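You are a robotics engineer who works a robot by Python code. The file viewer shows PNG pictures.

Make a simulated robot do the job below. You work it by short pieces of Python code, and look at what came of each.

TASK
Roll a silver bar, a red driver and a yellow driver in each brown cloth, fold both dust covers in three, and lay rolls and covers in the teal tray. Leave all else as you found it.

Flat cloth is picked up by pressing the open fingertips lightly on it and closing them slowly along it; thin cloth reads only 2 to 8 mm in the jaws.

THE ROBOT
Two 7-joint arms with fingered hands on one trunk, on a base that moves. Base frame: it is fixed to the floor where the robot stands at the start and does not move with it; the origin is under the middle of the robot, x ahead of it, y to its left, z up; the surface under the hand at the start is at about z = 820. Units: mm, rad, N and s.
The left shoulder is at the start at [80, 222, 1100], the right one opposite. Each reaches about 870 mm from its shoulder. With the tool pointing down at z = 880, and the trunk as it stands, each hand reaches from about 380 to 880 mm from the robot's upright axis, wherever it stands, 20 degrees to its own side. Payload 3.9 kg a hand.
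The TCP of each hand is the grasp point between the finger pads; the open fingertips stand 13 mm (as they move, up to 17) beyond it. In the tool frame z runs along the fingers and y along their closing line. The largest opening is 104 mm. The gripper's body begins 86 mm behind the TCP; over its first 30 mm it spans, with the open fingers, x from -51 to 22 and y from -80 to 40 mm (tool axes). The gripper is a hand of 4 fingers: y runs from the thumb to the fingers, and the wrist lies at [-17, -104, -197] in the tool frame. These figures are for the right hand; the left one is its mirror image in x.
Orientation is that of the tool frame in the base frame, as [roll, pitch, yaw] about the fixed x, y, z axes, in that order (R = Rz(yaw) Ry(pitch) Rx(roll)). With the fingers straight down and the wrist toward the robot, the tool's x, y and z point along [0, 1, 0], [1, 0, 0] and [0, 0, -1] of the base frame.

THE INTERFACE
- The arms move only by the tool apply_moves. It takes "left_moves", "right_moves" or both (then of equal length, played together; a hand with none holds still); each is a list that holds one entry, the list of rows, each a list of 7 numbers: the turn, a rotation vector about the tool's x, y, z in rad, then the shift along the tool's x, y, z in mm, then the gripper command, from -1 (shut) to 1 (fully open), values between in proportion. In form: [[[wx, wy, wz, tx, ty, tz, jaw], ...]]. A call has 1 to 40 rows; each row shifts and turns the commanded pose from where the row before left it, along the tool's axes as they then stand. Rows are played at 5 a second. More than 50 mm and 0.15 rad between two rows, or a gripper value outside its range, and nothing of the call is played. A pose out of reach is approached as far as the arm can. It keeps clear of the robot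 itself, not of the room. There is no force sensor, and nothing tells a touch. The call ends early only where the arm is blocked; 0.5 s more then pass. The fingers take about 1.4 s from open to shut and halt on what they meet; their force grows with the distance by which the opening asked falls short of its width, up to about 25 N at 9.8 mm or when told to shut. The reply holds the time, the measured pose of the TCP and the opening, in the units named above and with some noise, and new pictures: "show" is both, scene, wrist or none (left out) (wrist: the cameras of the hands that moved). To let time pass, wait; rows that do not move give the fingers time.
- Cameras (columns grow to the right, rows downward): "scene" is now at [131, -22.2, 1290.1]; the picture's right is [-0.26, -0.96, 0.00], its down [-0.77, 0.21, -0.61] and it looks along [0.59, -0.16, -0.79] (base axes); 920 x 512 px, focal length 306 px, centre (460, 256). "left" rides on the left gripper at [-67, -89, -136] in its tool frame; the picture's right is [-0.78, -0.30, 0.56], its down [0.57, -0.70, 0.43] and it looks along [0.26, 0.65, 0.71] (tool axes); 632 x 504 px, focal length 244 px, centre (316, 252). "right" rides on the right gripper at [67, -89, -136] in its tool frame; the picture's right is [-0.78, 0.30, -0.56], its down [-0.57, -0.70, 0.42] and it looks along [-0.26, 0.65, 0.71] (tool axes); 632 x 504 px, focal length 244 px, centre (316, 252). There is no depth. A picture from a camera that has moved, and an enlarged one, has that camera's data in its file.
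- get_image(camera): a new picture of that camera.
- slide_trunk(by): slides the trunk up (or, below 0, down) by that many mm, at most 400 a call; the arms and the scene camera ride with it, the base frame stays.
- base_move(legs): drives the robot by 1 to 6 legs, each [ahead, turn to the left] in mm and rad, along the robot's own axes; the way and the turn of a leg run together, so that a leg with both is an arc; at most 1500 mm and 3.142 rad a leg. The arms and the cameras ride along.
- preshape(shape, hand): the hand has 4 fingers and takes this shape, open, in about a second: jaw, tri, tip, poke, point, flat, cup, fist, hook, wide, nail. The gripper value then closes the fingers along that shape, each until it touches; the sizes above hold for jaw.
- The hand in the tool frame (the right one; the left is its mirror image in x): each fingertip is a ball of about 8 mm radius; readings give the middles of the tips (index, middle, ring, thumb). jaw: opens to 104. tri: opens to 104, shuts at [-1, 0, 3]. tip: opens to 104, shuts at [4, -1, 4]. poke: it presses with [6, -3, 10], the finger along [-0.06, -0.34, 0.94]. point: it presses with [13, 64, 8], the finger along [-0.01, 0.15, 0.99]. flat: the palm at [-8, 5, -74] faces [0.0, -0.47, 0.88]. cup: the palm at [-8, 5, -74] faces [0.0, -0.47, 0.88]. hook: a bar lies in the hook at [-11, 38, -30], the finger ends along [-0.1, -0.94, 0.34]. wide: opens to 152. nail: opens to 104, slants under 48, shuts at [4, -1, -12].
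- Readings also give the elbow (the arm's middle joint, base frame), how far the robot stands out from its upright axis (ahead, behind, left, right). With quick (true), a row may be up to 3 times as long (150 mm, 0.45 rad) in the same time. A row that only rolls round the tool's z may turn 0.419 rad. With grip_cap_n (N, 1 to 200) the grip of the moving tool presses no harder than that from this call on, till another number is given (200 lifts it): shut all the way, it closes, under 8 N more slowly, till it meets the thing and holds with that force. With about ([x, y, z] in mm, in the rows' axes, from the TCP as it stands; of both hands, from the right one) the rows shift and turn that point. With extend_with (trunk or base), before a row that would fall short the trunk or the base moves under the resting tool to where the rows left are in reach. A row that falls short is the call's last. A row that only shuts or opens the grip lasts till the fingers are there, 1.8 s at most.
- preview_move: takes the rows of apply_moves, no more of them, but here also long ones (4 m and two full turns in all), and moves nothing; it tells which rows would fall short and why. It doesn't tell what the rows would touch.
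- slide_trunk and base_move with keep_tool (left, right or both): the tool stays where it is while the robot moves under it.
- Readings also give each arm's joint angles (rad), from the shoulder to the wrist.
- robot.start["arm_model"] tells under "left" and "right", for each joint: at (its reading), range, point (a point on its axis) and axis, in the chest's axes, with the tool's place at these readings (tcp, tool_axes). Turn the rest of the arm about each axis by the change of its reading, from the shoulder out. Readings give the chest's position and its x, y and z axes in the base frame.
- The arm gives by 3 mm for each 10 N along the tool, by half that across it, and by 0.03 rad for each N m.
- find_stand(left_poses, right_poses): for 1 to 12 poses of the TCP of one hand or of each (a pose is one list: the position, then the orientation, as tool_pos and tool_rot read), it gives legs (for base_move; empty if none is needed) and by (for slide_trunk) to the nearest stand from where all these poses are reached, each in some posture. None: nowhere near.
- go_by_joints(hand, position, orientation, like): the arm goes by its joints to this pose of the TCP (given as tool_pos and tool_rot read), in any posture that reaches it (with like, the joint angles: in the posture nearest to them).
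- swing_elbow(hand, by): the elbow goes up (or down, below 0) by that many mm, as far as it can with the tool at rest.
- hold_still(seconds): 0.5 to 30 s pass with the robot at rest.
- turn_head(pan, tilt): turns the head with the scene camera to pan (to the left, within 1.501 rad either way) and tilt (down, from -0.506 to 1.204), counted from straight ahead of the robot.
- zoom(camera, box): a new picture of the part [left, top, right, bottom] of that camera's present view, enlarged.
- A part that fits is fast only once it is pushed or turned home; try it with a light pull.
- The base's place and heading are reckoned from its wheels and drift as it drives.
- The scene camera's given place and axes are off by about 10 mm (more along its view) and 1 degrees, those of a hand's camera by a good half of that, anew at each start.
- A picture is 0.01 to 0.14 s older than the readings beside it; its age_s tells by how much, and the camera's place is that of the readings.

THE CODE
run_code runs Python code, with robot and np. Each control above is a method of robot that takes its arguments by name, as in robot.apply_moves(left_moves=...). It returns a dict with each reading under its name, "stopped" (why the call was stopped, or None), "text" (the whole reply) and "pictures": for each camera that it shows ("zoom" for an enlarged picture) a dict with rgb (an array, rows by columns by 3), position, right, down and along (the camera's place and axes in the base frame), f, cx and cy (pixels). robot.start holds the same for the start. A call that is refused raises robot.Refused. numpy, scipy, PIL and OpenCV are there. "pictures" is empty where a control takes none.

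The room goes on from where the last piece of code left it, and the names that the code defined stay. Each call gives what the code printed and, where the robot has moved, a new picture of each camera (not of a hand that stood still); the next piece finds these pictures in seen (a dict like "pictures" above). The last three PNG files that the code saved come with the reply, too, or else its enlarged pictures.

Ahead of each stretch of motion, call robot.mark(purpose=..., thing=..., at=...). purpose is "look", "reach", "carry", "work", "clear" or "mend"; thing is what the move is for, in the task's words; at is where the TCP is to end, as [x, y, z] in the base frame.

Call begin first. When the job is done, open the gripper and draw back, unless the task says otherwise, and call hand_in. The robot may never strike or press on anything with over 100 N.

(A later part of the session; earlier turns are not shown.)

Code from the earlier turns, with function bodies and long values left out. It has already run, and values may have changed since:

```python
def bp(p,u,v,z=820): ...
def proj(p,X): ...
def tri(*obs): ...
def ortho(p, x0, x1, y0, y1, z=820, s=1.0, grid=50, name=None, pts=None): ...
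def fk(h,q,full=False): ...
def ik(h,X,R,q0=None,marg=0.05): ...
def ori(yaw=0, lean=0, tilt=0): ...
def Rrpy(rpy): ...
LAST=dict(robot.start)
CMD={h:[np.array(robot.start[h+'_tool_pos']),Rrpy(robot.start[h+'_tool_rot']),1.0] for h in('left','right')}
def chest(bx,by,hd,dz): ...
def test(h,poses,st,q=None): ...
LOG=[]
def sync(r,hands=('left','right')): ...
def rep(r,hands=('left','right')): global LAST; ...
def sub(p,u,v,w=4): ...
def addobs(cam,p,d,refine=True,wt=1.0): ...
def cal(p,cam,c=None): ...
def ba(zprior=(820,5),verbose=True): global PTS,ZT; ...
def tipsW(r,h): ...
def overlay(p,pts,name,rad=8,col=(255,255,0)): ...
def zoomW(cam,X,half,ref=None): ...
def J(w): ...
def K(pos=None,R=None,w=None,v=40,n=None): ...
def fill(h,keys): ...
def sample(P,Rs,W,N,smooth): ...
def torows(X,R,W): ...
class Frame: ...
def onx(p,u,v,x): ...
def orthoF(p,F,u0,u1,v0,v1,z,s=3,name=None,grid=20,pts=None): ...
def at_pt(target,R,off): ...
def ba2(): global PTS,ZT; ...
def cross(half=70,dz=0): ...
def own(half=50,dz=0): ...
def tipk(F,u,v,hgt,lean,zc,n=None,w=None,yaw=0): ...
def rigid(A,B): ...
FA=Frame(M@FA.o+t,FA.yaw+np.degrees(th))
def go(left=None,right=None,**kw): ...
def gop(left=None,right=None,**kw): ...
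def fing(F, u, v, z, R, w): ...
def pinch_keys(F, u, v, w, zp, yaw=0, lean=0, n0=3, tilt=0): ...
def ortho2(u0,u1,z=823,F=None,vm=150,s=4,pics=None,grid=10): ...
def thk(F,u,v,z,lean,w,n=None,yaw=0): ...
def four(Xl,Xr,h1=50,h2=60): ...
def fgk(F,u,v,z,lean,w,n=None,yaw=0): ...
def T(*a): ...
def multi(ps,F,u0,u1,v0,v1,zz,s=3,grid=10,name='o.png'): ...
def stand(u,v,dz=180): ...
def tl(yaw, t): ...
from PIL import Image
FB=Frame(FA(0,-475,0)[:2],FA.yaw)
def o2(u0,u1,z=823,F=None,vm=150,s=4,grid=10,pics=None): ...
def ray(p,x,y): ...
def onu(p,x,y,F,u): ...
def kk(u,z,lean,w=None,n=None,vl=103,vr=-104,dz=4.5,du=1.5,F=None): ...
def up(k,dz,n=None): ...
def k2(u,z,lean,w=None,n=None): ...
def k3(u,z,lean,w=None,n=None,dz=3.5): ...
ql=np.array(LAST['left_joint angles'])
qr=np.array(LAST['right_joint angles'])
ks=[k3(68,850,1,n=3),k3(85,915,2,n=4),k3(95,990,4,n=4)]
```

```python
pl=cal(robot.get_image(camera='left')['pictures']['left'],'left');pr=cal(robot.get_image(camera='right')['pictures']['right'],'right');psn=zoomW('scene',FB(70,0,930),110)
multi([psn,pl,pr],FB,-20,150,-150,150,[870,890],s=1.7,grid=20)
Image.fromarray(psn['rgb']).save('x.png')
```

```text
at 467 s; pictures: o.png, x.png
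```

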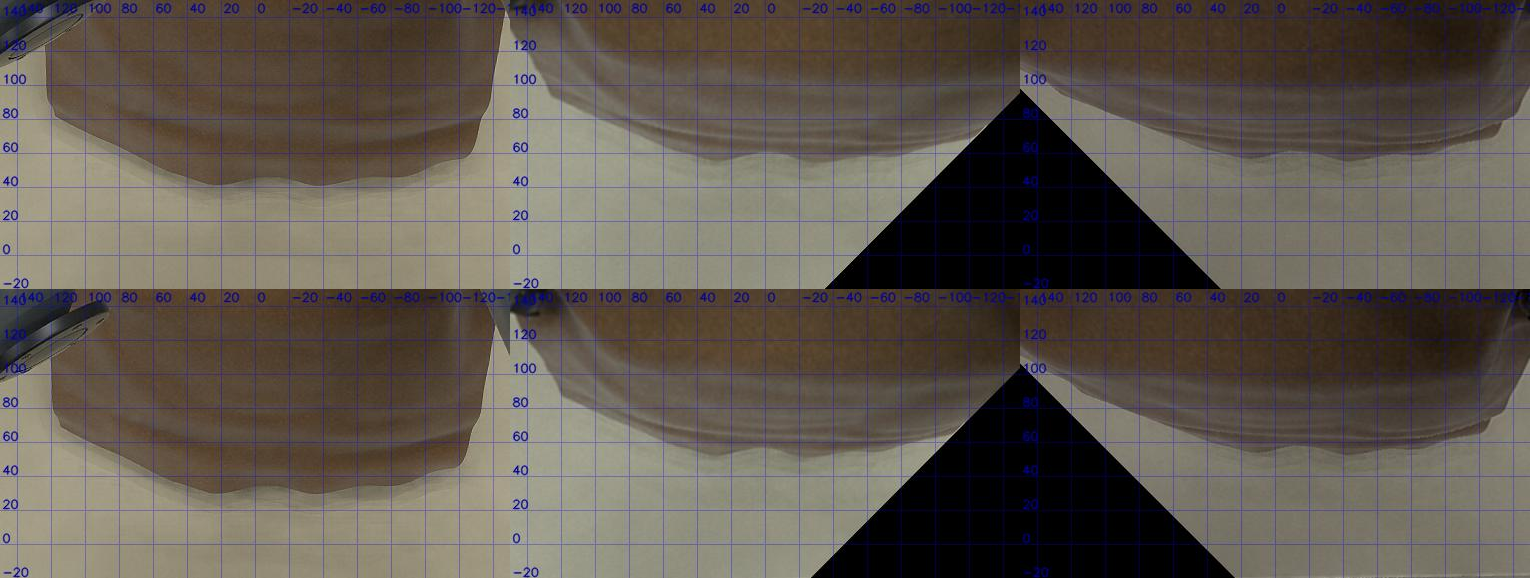

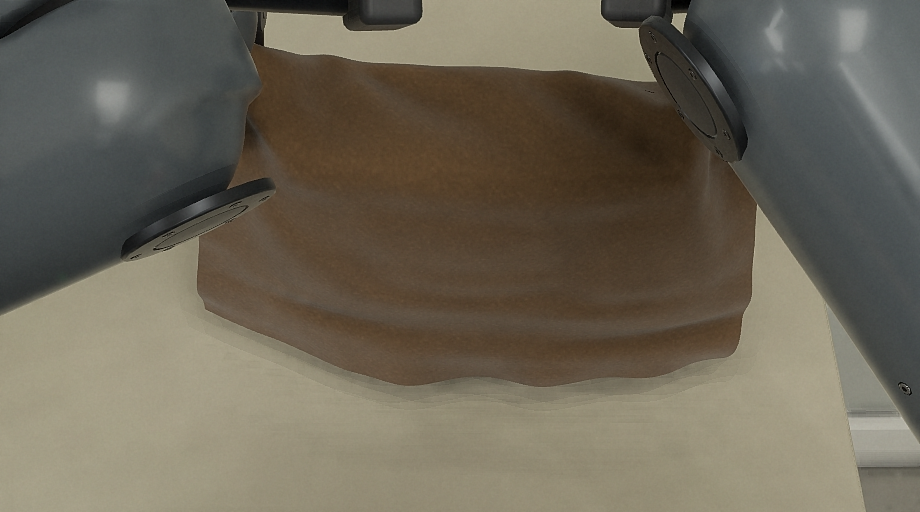

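```python
for h in('left','right'):
    am=robot.start['arm_model'][h]
    try: print(h,[j['range'] for j in am['joints']])
    except Exception as e: print(am)
ql=np.array(LAST['left_joint angles']);qr=np.array(LAST['right_joint angles'])
for su,dz in((-415,177),(-330,177),(-330,300)):
    print(su,dz);st=stand(su,-449,dz)
    P=lambda v:[('%d'%ln,FB(u,v,z),FB.R(0,ln)) for u,z,ln in((90,960,45),(80,940,60),(70,920,75),(50,875,85),(50,875,95))]
    test('left',P(104),st,ql);test('right',P(-110),st,qr)
```

```text
{'at': [0.49899, 0.61087, -0.37228, 2.43072, 0.47944, -2.00329, 0.85835], 'range': [[-1.15192, 2.96706], [-0.40143, 2.56563], [-2.56563, 2.56563], [0.03491, 2.51327], [-2.86234, 2.86234], [-2.00713, 2.00713], [-3.00197, 3.00197]], 'point': [[69.8, 153.6, 0.1], [79.7, 222.4, 2.5], [119.2, 269.2, -59.0], [237.4, 365.4, -195.5], [290.3, 290.6, -129.1], [379.2, 170.4, 58.4], [412.2, 170.8, 14.4]], 'axis': [[0.0, -0.9554, -0.2955], [0.878, -0.1414, 0.4574], [-0.4558, -0.5392, 0.7082], [-0.183, -0.7219, -0.6674], [-0.2231, 0.6916, -0.687], [-0.6041, -0.6512, -0.4594], [-0.6012, -0.0061, 0.7991]], 'slides': [False, False, False, False, False, False, False], 'tcp': [483.5, 155.1, -138.3], 'tool_axes': [[-0.0011, 1.0, 0.0069], [1.0, 0.0011, -0.0008], [-0.0008, 0.0069, -1.0]]}
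{'at': [0.34941, 1.39382, 0.1857, 2.37592, 1.32436, -1.63118, 0.85032], 'range': [[-1.15192, 2.96706], [-0.40143, 2.56563], [-2.56563, 2.56563], [0.03491, 2.51327], [-2.86234, 2.86234], [-2.00713, 2.00713], [-3.00197, 3.00197]], 'point': [[69.8, -153.5, 0.1], [76.9, -222.6, 1.3], [90.5, -307.3, -11.7], [148.2, -503.0, -27.2], [223.2, -440.2, 29.4], [373.0, -307.5, 161.6], [406.3, -307.4, 117.9]], 'axis': [[0.0, -0.9553, 0.2956], [-0.9395, -0.1012, -0.3272], [0.1572, -0.9762, -0.1495], [-0.4725, -0.2072, 0.8566], [0.4877, 0.7482, 0.4499], [0.5967, -0.6618, 0.4538], [0.6067, 0.002, -0.7949]], 'slides': [False, False, False, False, False, False, False], 'tcp': [478.6, -290.2, -34.3], 'tool_axes': [[0.001, 1.0, 0.0032], [1.0, -0.001, 0.0061], [0.0061, 0.0032, -1.0]]}
-415 177
left 45 err 0.0 0.000 [ 0.74  0.46 -0.68  1.64  0.97 -1.95  0.94] elbow [ 183. -248. 1100.]
left 60 err 0.0 0.000 [ 0.86  0.45 -0.79  1.38  1.23 -1.96  0.91] elbow [ 204. -265. 1123.]
left 75 err 0.0 0.000 [ 1.01  0.37 -0.97  1.01  1.49 -1.96  0.79] elbow [ 222. -303. 1149.]
left 85 err 0.3 0.001 [ 1.12  0.08 -1.12  0.37  1.57 -1.94  0.49] elbow [ 208. -395. 1155.]
left 95 err 16.8 0.086 [ 1.15  0.1  -1.38  0.37  1.88 -1.96  0.5 ] elbow [ 211. -392. 1158.]
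right 45 err 0.0 0.000 [ 0.68  0.55 -0.62  1.68  0.98 -1.96  0.85] elbow [  74. -882. 1099.]
right 60 err 0.0 0.000 [ 0.83  0.57 -0.77  1.42  1.26 -1.96  0.83] elbow [ 102. -877. 1128.]
right 75 err 0.0 0.000 [ 0.99  0.5  -1.    1.07  1.53 -1.96  0.73] elbow [ 135. -848. 1154.]
right 85 err 0.0 0.000 [ 1.05  0.29 -1.15  0.63  1.6  -1.96  0.52] elbow [ 151. -786. 1147.]
right 95 err 14.0 0.073 [ 1.16  0.18 -1.54  0.37  2.   -1.96  0.4 ] elbow [ 162. -748. 1159.]
-330 177
left 45 err 0.0 0.000 [ 0.6   0.61 -0.74  2.01  1.05 -1.96  1.15] elbow [ 237. -208. 1089.]
left 60 err 0.0 0.000 [ 0.69  0.61 -0.81  1.8   1.3  -1.96  1.13] elbow [ 255. -219. 1102.]
left 75 err 0.0 0.000 [ 0.79  0.57 -0.93  1.55  1.53 -1.96  1.06] elbow [ 273. -240. 1115.]
left 85 err 0.0 0.000 [ 0.78  0.47 -1.01  1.32  1.58 -1.96  0.96] elbow [ 269. -265. 1100.]
left 95 err 0.0 0.000 [ 0.92  0.41 -1.2   1.06  1.82 -1.96  0.85] elbow [ 289. -298. 1122.]
right 45 err 0.0 0.000 [ 0.52  0.71 -0.65  2.05  1.07 -1.96  1.04] elbow [ 105. -935. 1092.]
right 60 err 0.0 0.000 [ 0.64  0.72 -0.76  1.84  1.32 -1.96  1.03] elbow [ 131. -933. 1111.]
right 75 err 0.0 0.000 [ 0.76  0.69 -0.92  1.59  1.55 -1.96  0.98] elbow [ 160. -921. 1126.]
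right 85 err 0.0 0.000 [ 0.76  0.6  -1.02  1.37  1.6  -1.96  0.88] elbow [ 167. -896. 1111.]
right 95 err 0.0 0.000 [ 0.91  0.53 -1.25  1.12  1.84 -1.96  0.78] elbow [ 200. -871. 1132.]
-330 300
left 45 err 0.0 0.000 [ 0.46  0.51 -0.84  1.77  0.8  -1.74  0.99] elbow [ 200. -224. 1173.]
left 60 err 0.0 0.000 [ 0.53  0.41 -0.82  1.5   0.97 -1.82  0.89] elbow [ 216. -257. 1174.]
left 75 err 0.0 0.000 [ 0.63  0.28 -0.83  1.12  1.11 -1.89  0.76] elbow [ 233. -304. 1181.]
left 85 err 0.0 0.000 [ 0.81  0.03 -0.96  0.46  1.24 -1.78  0.49] elbow [ 246. -389. 1207.]
left 95 err 16.3 0.086 [ 0.89  0.03 -1.23  0.36  1.58 -1.78  0.47] elbow [ 253. -398. 1217.]
right 45 err 0.0 0.000 [ 0.21  0.23 -0.46  1.73  0.39 -1.93  0.58] elbow [  49. -813. 1125.]
right 60 err 0.0 0.000 [ 0.38  0.33 -0.57  1.5   0.73 -1.96  0.68] elbow [  92. -839. 1148.]
right 75 err 0.0 0.000 [ 0.55  0.32 -0.71  1.16  1.   -1.96  0.65] elbow [ 137. -833. 1172.]
right 85 err 0.0 0.000 [ 0.7   0.15 -0.8   0.63  1.07 -1.86  0.46] elbow [ 175. -779. 1189.]
right 95 err 13.5 0.070 [ 0.87  0.1  -1.26  0.36  1.58 -1.8   0.38] elbow [ 202. -753. 1215.]
at 467 s; pictures: none, as the robot has not moved
```

```python
ks=[k3(90,980,32),k3(82,965,60)]
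robot.mark(purpose='work',thing='second roll',at=list(map(float,ks[-1][0]['pos'])))
r=gop(left=[k[0] for k in ks],right=[k[1] for k in ks])
psn=zoomW('scene',FB(70,0,920),110);Image.fromarray(psn['rgb']).save('x.png')
```

```text
t 469.6 stopped None chest [-160.9, -506.5, 1276.3]
  left [ 349.9 -502.5  963.9] d [ 1.87 -0.69 -1.1 ] dR [-0.2  0.1 -0. ] w 6.0 elb [216.0, -255.9, 1164.0] q [1.0, 0.525, -0.923, 1.353, 1.412, -1.885, 0.932]
    tips [[-8.2, 13.4, 4.2], [11.4, 11.8, 3.7], [29.7, 7.1, 1.2], [-0.5, -2.2, 0.3]] z [950.2, 951.8, 957.0, 965.7]
  right [ 320.2 -714.4  966.9] d [ 1.59 -0.62 -1.6 ] dR [-0.1  0.4  0.3] w 3.9 elb [106.0, -872.1, 1139.0] q [0.864, 0.562, -0.735, 1.401, 1.274, -2.012, 0.829]
    tips [[8.5, 11.6, 5.2], [-10.8, 9.5, 2.7], [-29.9, 4.6, -0.3], [-0.1, -2.5, 0.1]] z [954.2, 957.3, 963.1, 969.0]
at 470 s; pictures: scene, right, left, x.png
```

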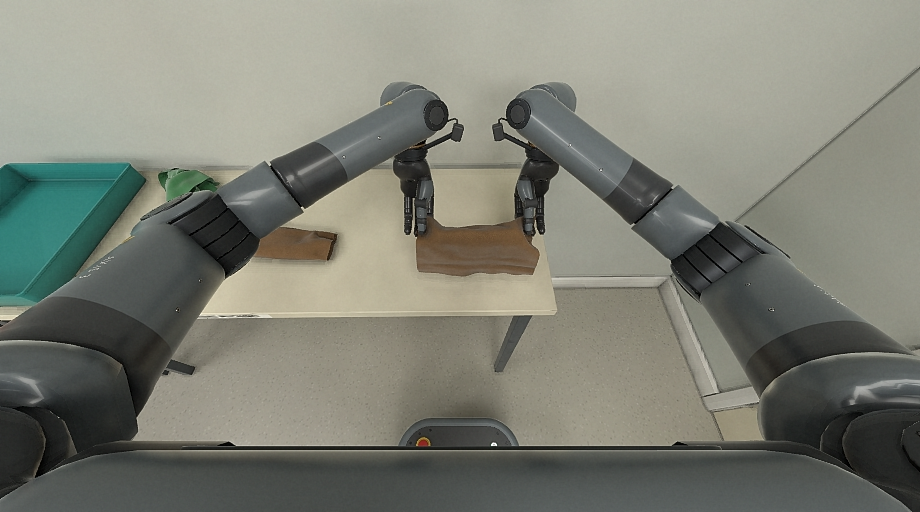

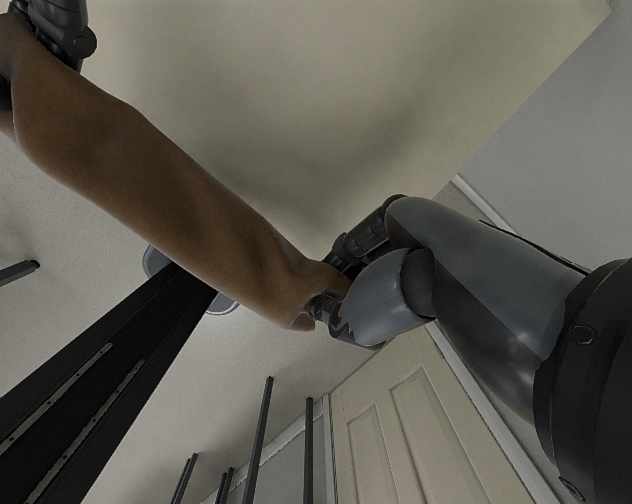

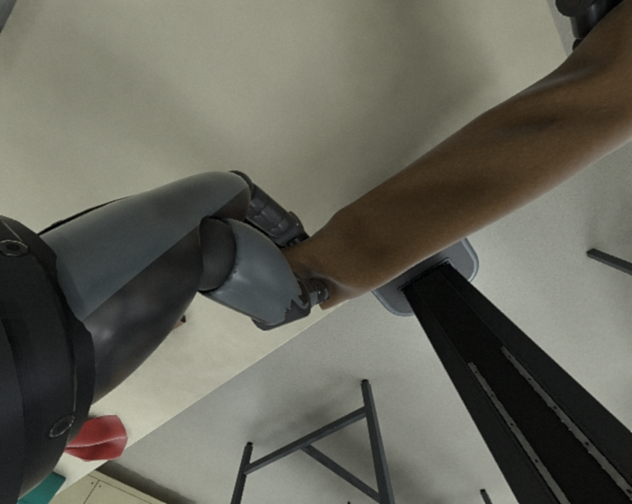

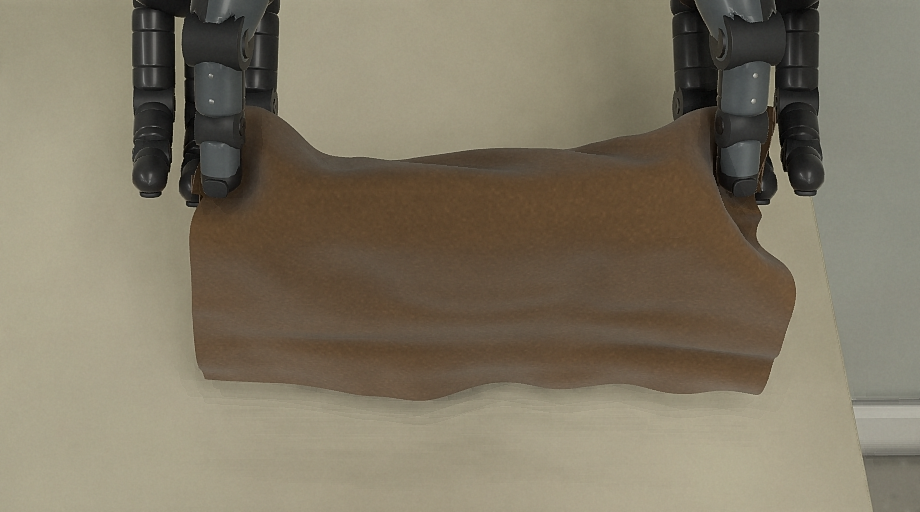

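```python
for uu in (35,45,55,65):
    print(uu,[onu(psn,x,y,FB,uu) for x,y in((205,379),(420,400),(510,383),(760,394))])
pl=cal(robot.get_image(camera='left')['pictures']['left'],'left');pr=cal(robot.get_image(camera='right')['pictures']['right'],'right')
print(FB.inv(pl['position']),FB.inv(pr['position']))
for uu in (60,80,100):
    print(uu,'L',[onu(pl,x,y,FB,uu) for x,y in((470,150),(470,235))],'R',[onu(pr,x,y,FB,uu) for x,y in((170,145),(150,240))])
```

```text
35 [array([ 35. , 113.9, 875.2]), array([ 35. ,  18.3, 856.6]), array([ 35. , -21.6, 872.7]), array([  35. , -134.6,  863.6])]
45 [array([ 45. , 116.7, 857.4]), array([ 45. ,  18.2, 838.4]), array([ 45. , -23. , 854.9]), array([  45. , -139.5,  845.5])]
55 [array([ 55. , 119.4, 839.7]), array([ 55. ,  18. , 820.1]), array([ 55. , -24.3, 837.1]), array([  55. , -144.3,  827.5])]
65 [array([ 65. , 122.2, 822. ]), array([ 65. ,  17.8, 801.8]), array([ 65. , -25.7, 819.4]), array([  65. , -149.2,  809.4])]
[ 154.68   42.93 1115.22] [ 160.33  -40.93 1114.44]
60 L [array([ 60. , -69.6, 854.3]), array([ 60. ,   3.1, 975.5])] R [array([ 60. ,  86.8, 810. ]), array([ 60. ,   2.5, 977.4])]
80 L [array([ 80. , -45.8, 909.4]), array([  80. ,   11.5, 1005. ])] R [array([ 80. ,  61.3, 870.7]), array([  80. ,   -6.1, 1004.7])]
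100 L [array([100. , -22. , 964.5]), array([ 100. ,   20. , 1034.6])] R [array([100. ,  35.8, 931.4]), array([ 100. ,  -14.8, 1032. ])]
at 470 s; pictures: none, as the robot has not moved
```

```python
def line(p,x,y): 
    a=onu(p,x,y,FB,40);b=onu(p,x,y,FB,120);return a,b
for nm,p_,x,y in(('scene top',psn,460,152),('scene bar edge',psn,460,168),('scene shade',psn,460,245),('L low',pl,430,165),('L up',pl,470,235),('R low',pr,200,168),('R up',pr,150,240)):
    a,b=line(p_,x,y);print(nm,a,b,'slope',((b[2]-a[2])/80).round(2), 'u at z 980,960,940,920',[(round(40+80*(z-a[2])/(b[2]-a[2]),1)) for z in(980,960,940,920)])
```

```text
scene top [  40.     5.6 1031.8] [120.    1.2 930. ] slope -1.27 u at z 980,960,940,920 [np.float64(80.7), np.float64(96.4), np.float64(112.1), np.float64(127.9)]
scene bar edge [  40.     5.3 1022.5] [120.    0.8 918.4] slope -1.3 u at z 980,960,940,920 [np.float64(72.7), np.float64(88.0), np.float64(103.4), np.float64(118.8)]
scene shade [ 40.    3.8 973.4] [120.   -1.1 857.5] slope -1.45 u at z 980,960,940,920 [np.float64(35.4), np.float64(49.2), np.float64(63.1), np.float64(76.9)]
L low [ 40.  -61.7 753.3] [ 120.    11.3 1005.8] slope 3.16 u at z 980,960,940,920 [np.float64(111.8), np.float64(105.5), np.float64(99.2), np.float64(92.8)]
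L up [ 40.   -5.3 946. ] [ 120.    28.4 1064.1] slope 1.48 u at z 980,960,940,920 [np.float64(63.0), np.float64(49.5), np.float64(35.9), np.float64(22.4)]
R low [ 40.   65.3 752.1] [120.   -5.3 993. ] slope 3.01 u at z 980,960,940,920 [np.float64(115.7), np.float64(109.0), np.float64(102.4), np.float64(95.8)]
R up [ 40.   11.2 950.1] [ 120.   -23.5 1059.4] slope 1.37 u at z 980,960,940,920 [np.float64(61.9), np.float64(47.2), np.float64(32.6), np.float64(18.0)]
at 470 s; pictures: none, as the robot has not moved
```

```python
ks=[k3(84,940,62,n=2),k3(58,902,70,n=4),k3(25,868,76,n=4),k3(20,857,76,n=2)]
robot.mark(purpose='work',thing='second roll',at=list(map(float,ks[-1][0]['pos'])))
r=gop(left=[k[0] for k in ks],right=[k[1] for k in ks])
psn=zoomW('scene',FB(40,0,845),100);Image.fromarray(psn['rgb']).save('x.png')
```

```text
t 473.1 stopped None chest [-163.0, -506.5, 1277.5]
  left [ 289.  -494.6  859.2] d [ 2.34 -1.6   2.2 ] dR [-0.1 -0.7 -0.2] w 4.6 elb [197.9, -290.1, 1126.9] q [0.923, 0.377, -1.084, 1.058, 1.494, -1.827, 0.796]
    tips [[-8.2, 13.4, 4.2], [11.0, 10.2, 4.1], [29.7, 7.1, 1.2], [-0.5, -2.2, 0.3]] z [845.2, 848.3, 852.0, 861.3]
  right [ 258.7 -705.6  861.4] d [ 1.46 -0.63  0.9 ] dR [-0.3 -0.6  0.3] w 3.2 elb [111.9, -861.2, 1141.1] q [0.915, 0.548, -1.141, 1.161, 1.567, -1.803, 0.747]
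    tips [[8.5, 11.6, 5.2], [-10.8, 7.8, 2.8], [-29.9, 4.6, -0.3], [-0.4, -3.2, -0.6]] z [848.8, 853.2, 857.1, 864.6]
at 473 s; pictures: scene, right, left, x.png
```

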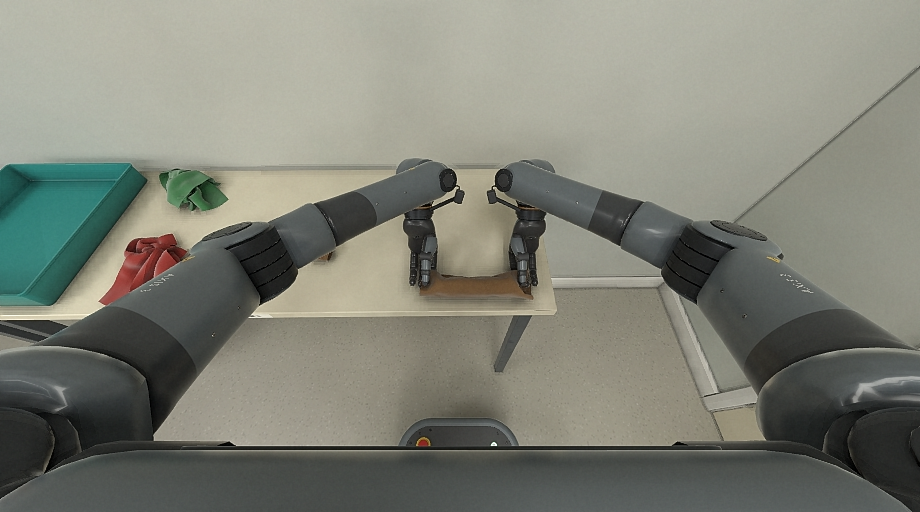

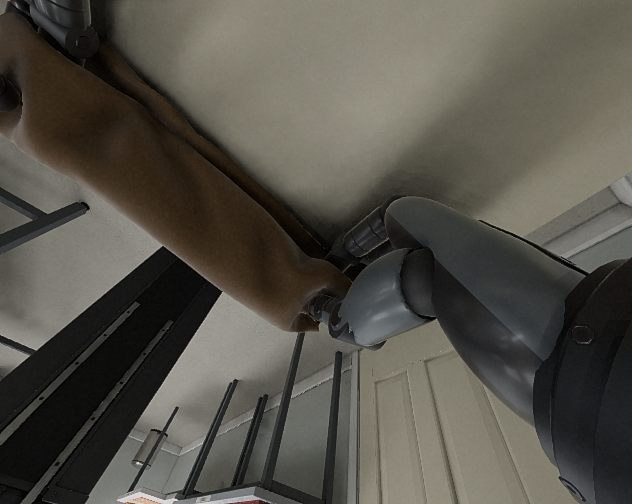

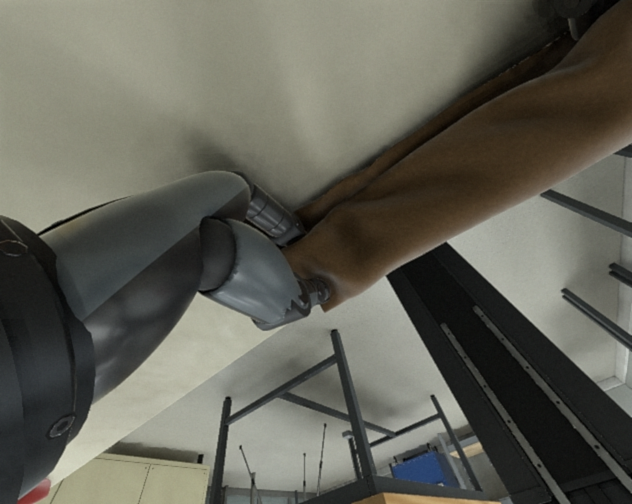

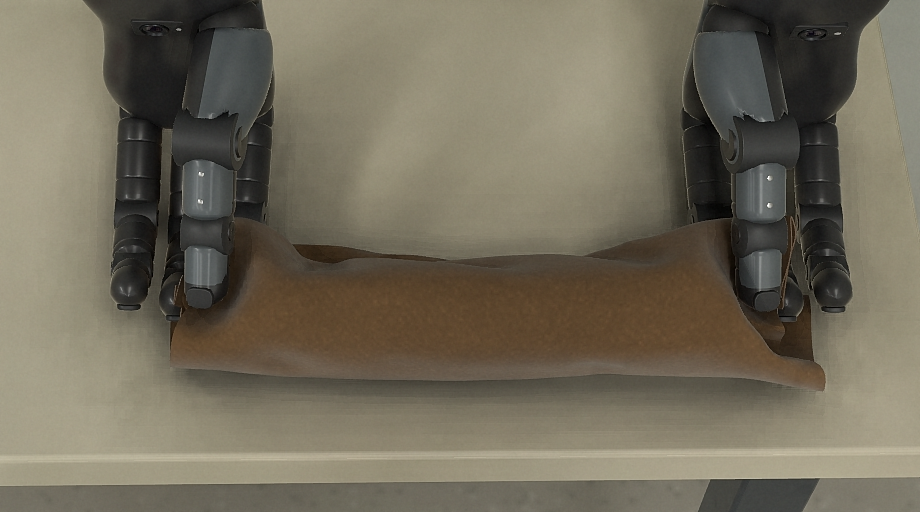

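```python
pl=cal(robot.get_image(camera='left')['pictures']['left'],'left');pr=cal(robot.get_image(camera='right')['pictures']['right'],'right')
multi([pl,pr,psn],FB,-40,110,-150,150,[823],s=1.7,grid=10)
def line2(p,x,y): 
    a=onu(p,x,y,FB,0);b=onu(p,x,y,FB,50);return a,b
for nm,p_,x,y in(('scene top',psn,480,258),('scene near',psn,480,380),('L low',pl,430,143),('L up',pl,470,235),('R low',pr,200,152),('R up',pr,150,240)):
    a,b=line2(p_,x,y);print(nm,a,b, 'u at z 880,860,840,825',[float(round(50*(z-a[2])/(b[2]-a[2]),1)) for z in(880,860,840,825)])
```

```text
scene top [  0.   -2.3 919. ] [ 50.   -6.8 827.6] u at z 880,860,840,825 [21.3, 32.3, 43.2, 51.4]
scene near [  0.   -6.2 818.8] [ 50.  -11.3 710.5] u at z 880,860,840,825 [-28.3, -19.0, -9.8, -2.9]
L low [  0.  -42.1 753.4] [ 50.  -10.5 842.4] u at z 880,860,840,825 [71.1, 59.9, 48.7, 40.2]
L up [  0.    1.3 874.2] [ 50.   16.3 917. ] u at z 880,860,840,825 [6.8, -16.6, -40.0, -57.5]
R low [  0.   40.  757.4] [ 50.   10.1 841.5] u at z 880,860,840,825 [72.9, 61.0, 49.1, 40.2]
R up [  0.    3.2 875.7] [ 50.  -13.1 915.9] u at z 880,860,840,825 [5.3, -19.5, -44.4, -63.1]
at 473 s; pictures: o.png
```

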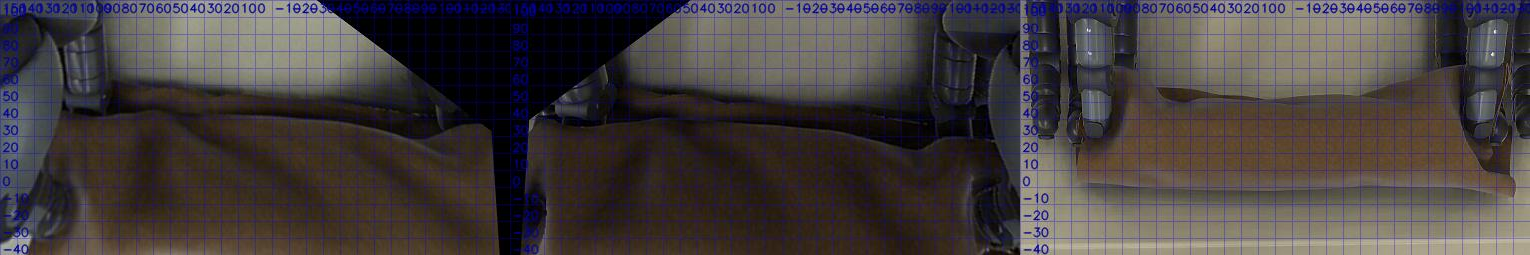

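```python
ks=[k3(36,858,78,n=3),k3(50,858,78,n=3)]
r=gop(left=[k[0] for k in ks],right=[k[1] for k in ks])
psn=zoomW('scene',FB(50,0,845),100);Image.fromarray(psn['rgb']).save('x.png')
pl=cal(robot.get_image(camera='left')['pictures']['left'],'left');pr=cal(robot.get_image(camera='right')['pictures']['right'],'right')
multi([pl,pr,psn],FB,-40,110,-150,150,[823],s=1.7,grid=10)
```

```text
t 474.8 stopped None chest [-164.6, -506.1, 1277.1]
  left [ 316.5 -498.6  859.6] d [ 0.15 -1.34  1.6 ] dR [ 0.  -0.3  0.2] w 3.2 elb [203.9, -356.0, 1144.9] q [1.049, 0.183, -1.098, 0.621, 1.497, -1.845, 0.597]
    tips [[-8.2, 13.4, 4.2], [11.0, 10.2, 4.1], [30.6, 4.9, 0.3], [-0.8, -3.7, 0.7]] z [845.6, 848.8, 854.8, 863.1]
  right [ 285.3 -709.5  862. ] d [-1.64 -0.26  0.5 ] dR [-0.4 -0.2  0.2] w 0.0 elb [136.0, -814.1, 1145.8] q [1.002, 0.389, -1.154, 0.827, 1.566, -1.845, 0.597]
    tips [[8.5, 11.6, 5.2], [-10.8, 7.0, 4.0], [-29.5, 3.0, -0.1], [0.1, -2.5, 1.8]] z [849.5, 854.4, 859.3, 864.1]
at 475 s; pictures: scene, right, left, x.png, o.png
```

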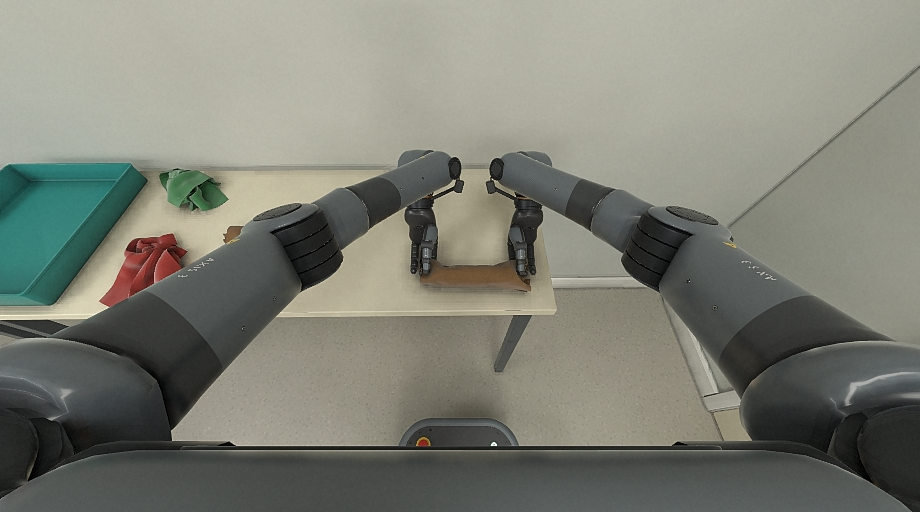

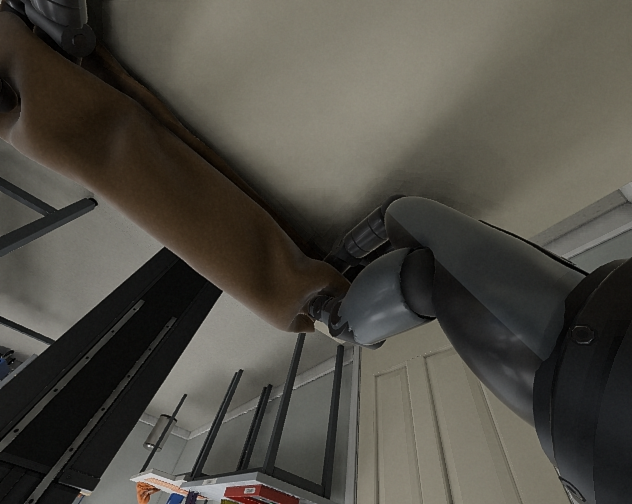

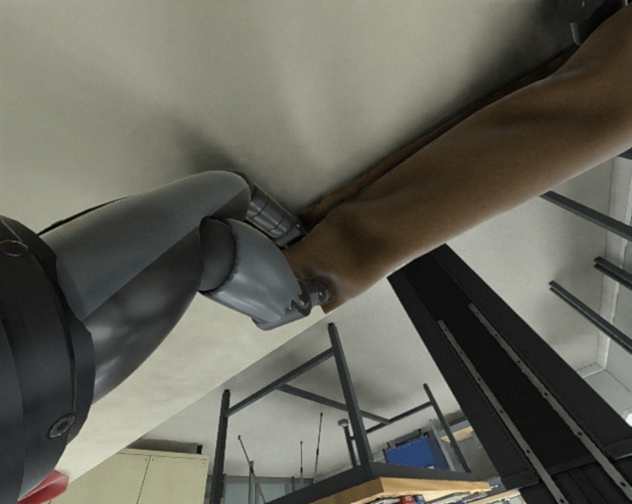

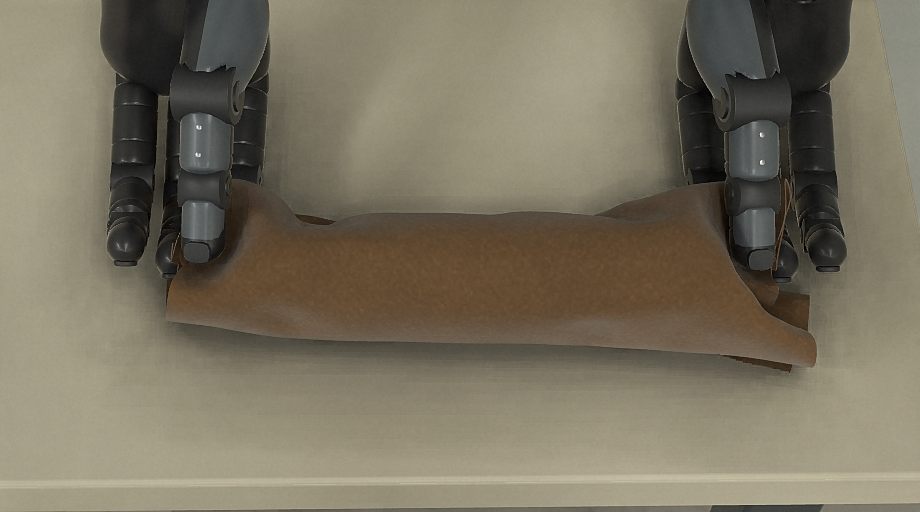

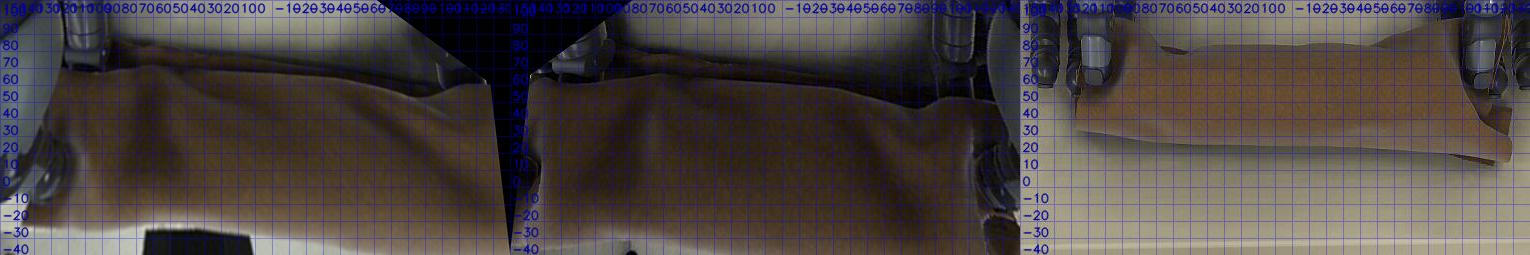

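```python
for L in LOG[-32:]:
    X=np.array(L['left_tool_pos']);R=Rrpy(L['left_tool_rot']);b=L['robot x, y, heading']
    fw=np.array([np.cos(b[2]),np.sin(b[2]),0]);a=(X-np.array([b[0],b[1],0]))@fw
    print(L['clock'],'lean %.0f'%np.degrees(np.arctan2(-R[:,2]@fw,-R[2,2])),'tcp ahead %.0f'%a,'z',X[2],'w',L['left_grip_width'],'stands',L['stands out'],'over %.0f'%(L['stands out'][0]-a))
```

```text
376.0 lean -1 tcp ahead 519 z 858.5 w 18.4 stands [620.0, 240.0, 300.0, 440.0] over 101
377.3 lean -1 tcp ahead 518 z 836.9 w 18.4 stands [620.0, 240.0, 300.0, 440.0] over 102
380.0 lean -1 tcp ahead 517 z 867.8 w 35.4 stands [620.0, 240.0, 300.0, 440.0] over 103
382.8 lean -0 tcp ahead 601 z 878.0 w 37.0 stands [650.0, 240.0, 460.0, 440.0] over 49
386.2 lean -0 tcp ahead 602 z 835.0 w 20.0 stands [650.0, 240.0, 440.0, 440.0] over 48
389.1 lean -0 tcp ahead 564 z 858.7 w 18.6 stands [620.0, 240.0, 380.0, 440.0] over 56
390.1 lean -0 tcp ahead 562 z 837.1 w 18.4 stands [620.0, 240.0, 370.0, 440.0] over 58
394.0 lean 25 tcp ahead 530 z 849.8 w 46.9 stands [620.0, 240.0, 360.0, 440.0] over 90
397.4 lean -0 tcp ahead 468 z 877.5 w 37.5 stands [620.0, 240.0, 550.0, 440.0] over 152
400.4 lean -0 tcp ahead 468 z 835.2 w 21.4 stands [620.0, 240.0, 540.0, 440.0] over 152
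404.0 lean -0 tcp ahead 575 z 860.7 w 21.4 stands [630.0, 240.0, 320.0, 440.0] over 55
405.1 lean -0 tcp ahead 571 z 837.5 w 21.4 stands [630.0, 240.0, 320.0, 440.0] over 59
408.6 lean 25 tcp ahead 549 z 849.9 w 46.9 stands [620.0, 240.0, 300.0, 440.0] over 71
411.3 lean 6 tcp ahead 454 z 834.0 w 44.6 stands [520.0, 240.0, 450.0, 400.0] over 66
413.5 lean 6 tcp ahead 398 z 833.5 w 44.4 stands [460.0, 240.0, 470.0, 410.0] over 62
416.8 lean -40 tcp ahead 410 z 817.0 w 61.0 stands [450.0, 240.0, 460.0, 420.0] over 40
418.7 lean -28 tcp ahead 403 z 836.1 w 27.6 stands [440.0, 240.0, 470.0, 370.0] over 37
421.4 lean -24 tcp ahead 401 z 836.5 w 0.0 stands [430.0, 240.0, 470.0, 380.0] over 29
428.9 lean 40 tcp ahead 502 z 853.0 w 0.0 stands [600.0, 240.0, 390.0, 340.0] over 98
432.4 lean 40 tcp ahead 509 z 849.8 w 0.0 stands [600.0, 240.0, 380.0, 340.0] over 91
436.4 lean 6 tcp ahead 681 z 883.6 w 43.2 stands [750.0, 240.0, 370.0, 340.0] over 69
438.1 lean 1 tcp ahead 712 z 832.0 w 43.0 stands [780.0, 240.0, 330.0, 330.0] over 68
441.0 lean 1 tcp ahead 691 z 830.9 w 4.1 stands [740.0, 240.0, 350.0, 340.0] over 49
444.5 lean -28 tcp ahead 395 z 878.2 w 0.5 stands [430.0, 240.0, 480.0, 380.0] over 35
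446.0 lean -28 tcp ahead 386 z 839.9 w 0.5 stands [420.0, 240.0, 480.0, 380.0] over 34
449.0 lean 1 tcp ahead 487 z 888.1 w 87.2 stands [560.0, 240.0, 450.0, 390.0] over 73
450.4 lean 1 tcp ahead 490 z 831.1 w 87.2 stands [560.0, 240.0, 440.0, 380.0] over 70
456.3 lean 1 tcp ahead 490 z 829.9 w 13.6 stands [540.0, 240.0, 440.0, 380.0] over 50
460.0 lean 4 tcp ahead 520 z 989.3 w 6.4 stands [570.0, 240.0, 440.0, 370.0] over 50
469.6 lean 60 tcp ahead 507 z 963.9 w 6.0 stands [680.0, 240.0, 380.0, 400.0] over 173
473.1 lean 75 tcp ahead 446 z 859.2 w 4.6 stands [660.0, 240.0, 340.0, 390.0] over 214
474.8 lean 78 tcp ahead 474 z 859.6 w 3.2 stands [700.0, 240.0, 290.0, 340.0] over 226
at 475 s; pictures: none, as the robot has not moved
```

```python
ks=[k3(40,853,62,n=3),k3(28,846,44,n=3)]
robot.mark(purpose='work',thing='second roll',at=list(map(float,ks[-1][0]['pos'])))
r=gop(left=[k[0] for k in ks],right=[k[1] for k in ks])
psn=zoomW('scene',FB(40,0,845),100);Image.fromarray(psn['rgb']).save('x.png')
```

```text
t 476.5 stopped None chest [-162.4, -506.8, 1277.3]
  left [ 295.2 -494.8  845.6] d [ 0.62 -0.66 -0.4 ] dR [-0.3 -0.  -0.2] w 2.8 elb [173.1, -193.9, 1124.9] q [0.77, 0.681, -1.138, 1.714, 1.094, -1.497, 1.096]
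    tips [[-8.1, 13.4, 4.3], [11.0, 10.6, 4.3], [30.6, 4.9, 0.3], [-1.4, -2.1, 1.5]] z [833.2, 835.1, 841.8, 846.0]
  right [ 264.9 -707.   848.7] d [-0.26 -0.89 -0.8 ] dR [-0.   0.1  0. ] w 0.0 elb [54.1, -938.9, 1152.0] q [0.775, 0.859, -1.166, 1.784, 1.173, -1.429, 1.037]
    tips [[8.5, 11.6, 5.2], [-10.5, 7.9, 3.7], [-29.5, 3.0, -0.1], [0.2, -2.7, 0.9]] z [836.9, 840.6, 846.7, 849.9]
at 477 s; pictures: scene, right, left, x.png
```

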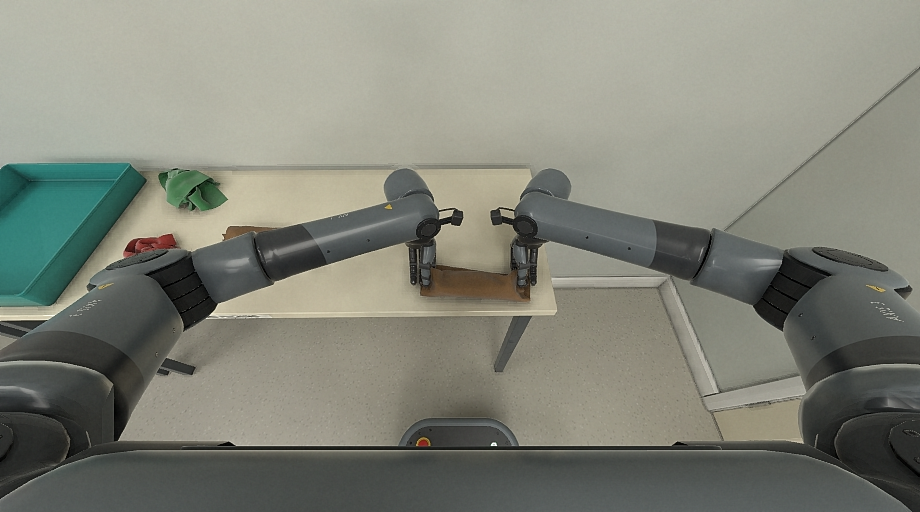

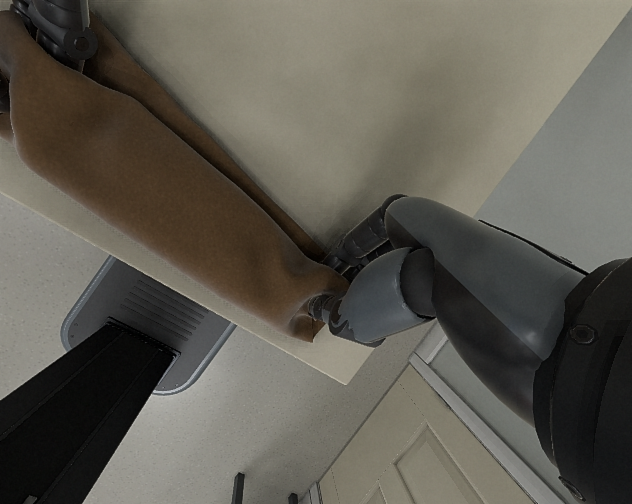

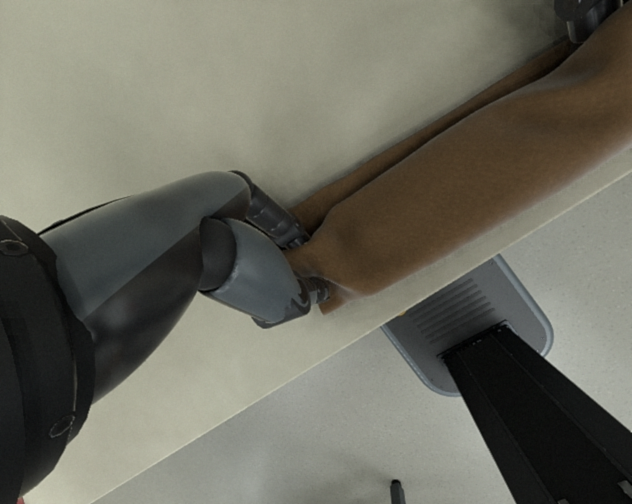

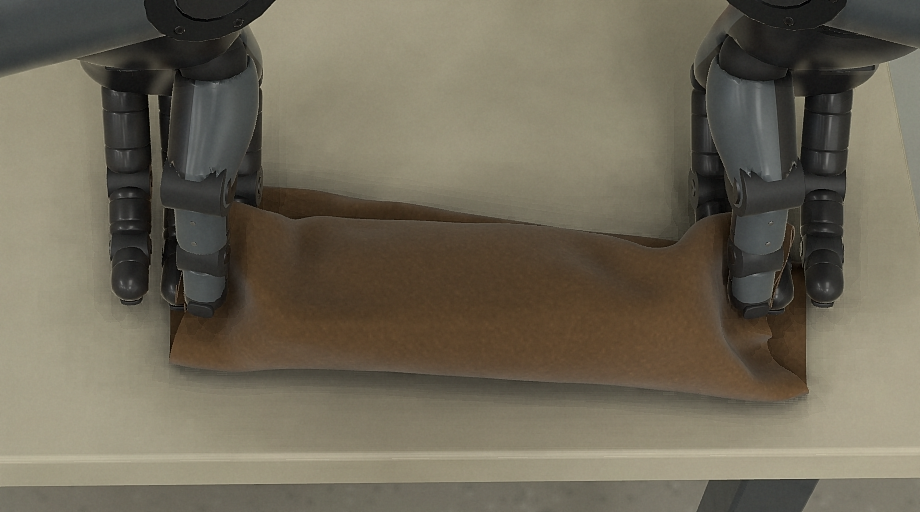

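```python
def rel(h,w,dv,dz=0,n=None,y0=12,lean=44):
    X=CMD[h][0].copy();R=CMD[h][1];X=X-R[:,1]*(w/2+8-y0)
    return K(X+FB(0,dv,0)-FB(0,0,0)+np.array([0,0,dz]),R,w,n=n)
kl=[rel('left',34,0,n=4),rel('left',34,45,3,n=4),K(FB(40,200,945),FB.R(0,12),44)]
kr=[rel('right',34,0,n=4,y0=10),rel('right',34,-45,3,n=4,y0=10),K(FB(40,-160,950),FB.R(0,12),44)]
robot.mark(purpose='clear',thing='second roll',at=list(map(float,kl[-1]['pos'])))
r=gop(left=kl,right=kr)
psn=zoomW('scene',FB(40,0,845),100);Image.fromarray(psn['rgb']).save('x.png')
o2(-50,120,z=830,s=3.5,vm=170)
```

```text
t 480.2 stopped None chest [-161.5, -506.7, 1276.5]
  left [ 321.6 -401.4  944. ] d [ 1.5  -0.58 -1.  ] dR [-0.1  0.2 -0.1] w 43.0 elb [100.9, -66.0, 1190.9] q [0.555, 1.213, -0.997, 2.32, 0.654, -1.288, 1.265]
    tips [[-8.3, 28.8, 3.3], [11.6, 30.4, 4.3], [32.4, 29.7, 0.0], [0.8, -31.1, 3.1]] z [934.7, 933.3, 937.6, 947.5]
  right [ 269.7 -758.7  949.4] d [ 0.75 -1.53 -0.6 ] dR [0.  0.1 0. ] w 43.7 elb [-38.0, -1011.8, 1218.1] q [0.604, 1.309, -1.042, 2.344, 0.696, -1.225, 1.285]
    tips [[9.2, 29.3, 4.3], [-11.0, 29.8, 4.0], [-32.5, 30.6, -0.3], [-0.8, -31.2, 3.2]] z [939.0, 939.2, 943.3, 952.8]
at 480 s; pictures: scene, right, left, x.png, o.png
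```

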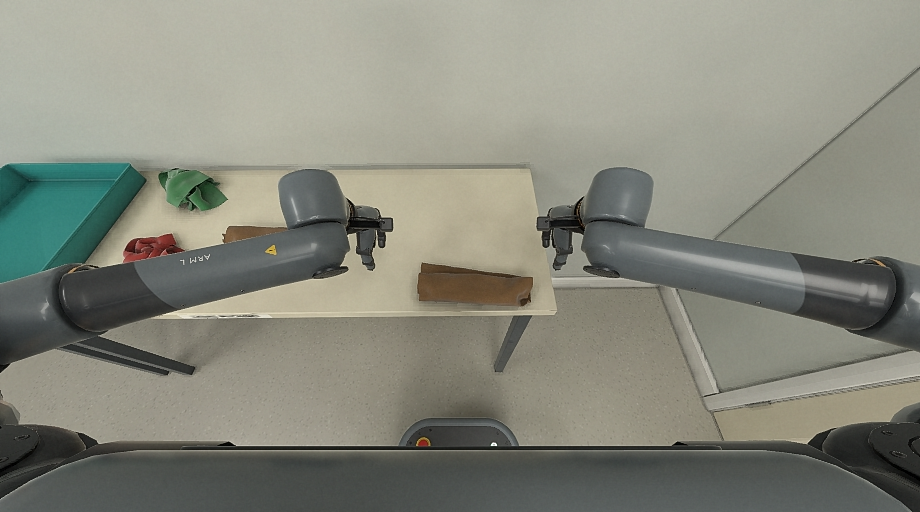

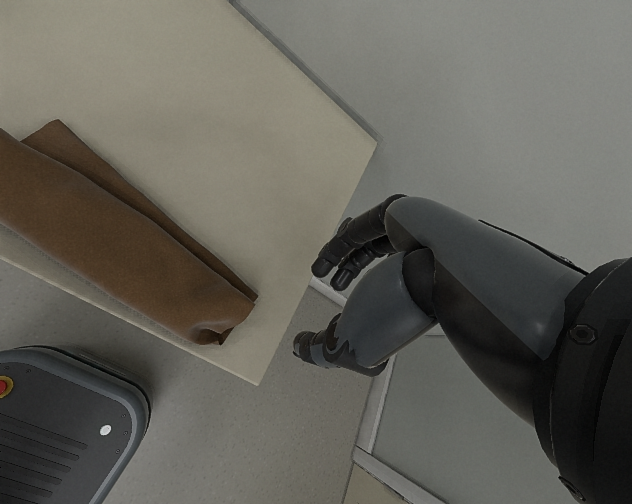

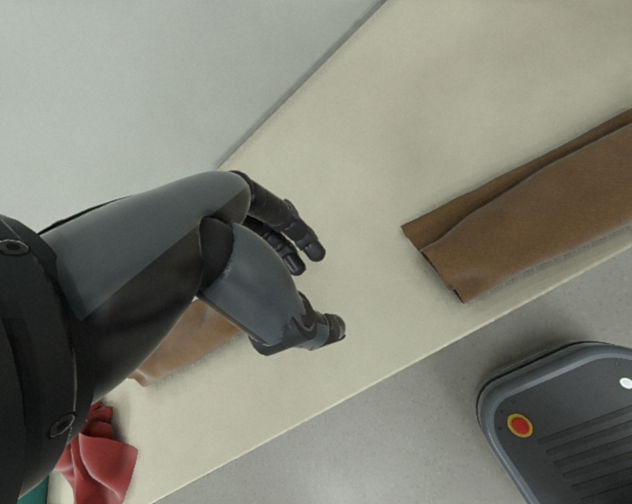

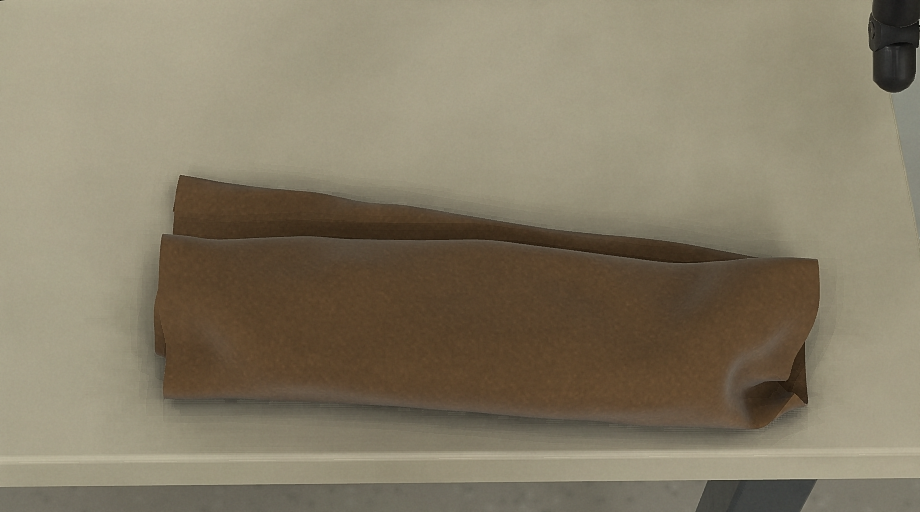

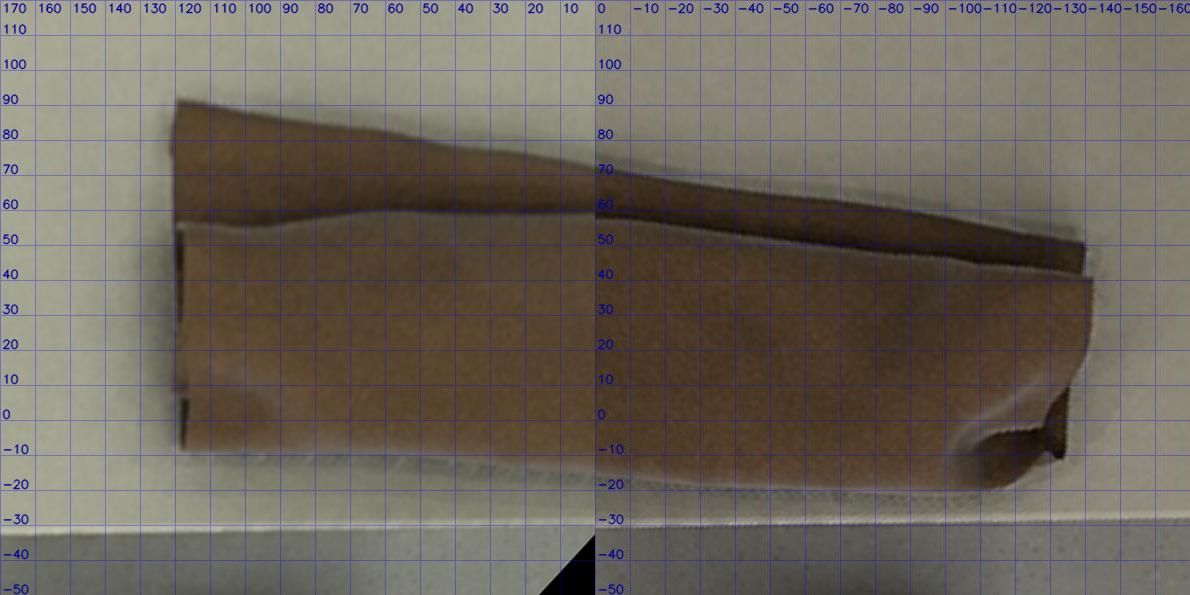

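```python
def drive_to(u,v,yaw=0.0,r0=None):
    b=(r0 or LAST)['robot x, y, heading'];X=FA(u,v,0);d=np.array([X[0]-b[0],X[1]-b[1]]);hd=np.radians(FA.yaw+yaw)
    a=np.arctan2(d[1],d[0]);wrap=lambda x:(x+np.pi)%(2*np.pi)-np.pi
    L=float(np.hypot(*d))
    c1=abs(wrap(a-b[2]))+abs(wrap(hd-a));c2=abs(wrap(a+np.pi-b[2]))+abs(wrap(hd-a-np.pi))
    if c2<c1-1e-6: a=wrap(a+np.pi);L=-L
    return [[0,float(wrap(a-b[2]))],[L,0],[0,float(wrap(hd-a))]]
legs=drive_to(-410,270);print(legs)
robot.mark(purpose='reach',thing='dust covers',at=list(map(float,FA(45,444,944))))
r=robot.base_move(legs=legs);sync(r);rep(r)
print(r['robot x, y, heading'],FA.inv(np.r_[r['robot x, y, heading'][:2],0]))
psn=zoomW('scene',FA(190,280,830),230);Image.fromarray(psn['rgb']).save('x.png')
```

```text
[[0, 1.5499679619062814], [719.3742647646999, 0], [0, -1.5525347467946187]]
t 491.9 stopped None chest [-67.0, 190.0, 1276.7]
  left [416.1 296.1 943.9] d [0. 0. 0.] dR [0. 0. 0.] w 43.0 elb [194.9, 631.0, 1191.2] q [0.553, 1.213, -0.997, 2.32, 0.654, -1.288, 1.265]
    tips [[-8.3, 28.8, 3.3], [11.6, 30.4, 4.3], [32.4, 29.7, 0.0], [0.8, -31.1, 3.1]] z [934.6, 933.2, 937.5, 947.4]
  right [364.2 -61.  949.4] d [0. 0. 0.] dR [0. 0. 0.] w 43.7 elb [57.1, -314.9, 1217.9] q [0.6, 1.309, -1.042, 2.344, 0.695, -1.225, 1.286]
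    tips [[9.2, 29.3, 4.3], [-11.0, 29.8, 4.0], [-32.5, 30.6, -0.3], [-0.8, -31.2, 3.2]] z [939.0, 939.2, 943.3, 952.8]
[-63.8, 189.7, -0.139] [-423.9   254.98    0.  ]
at 492 s; pictures: scene, right, left, x.png
```

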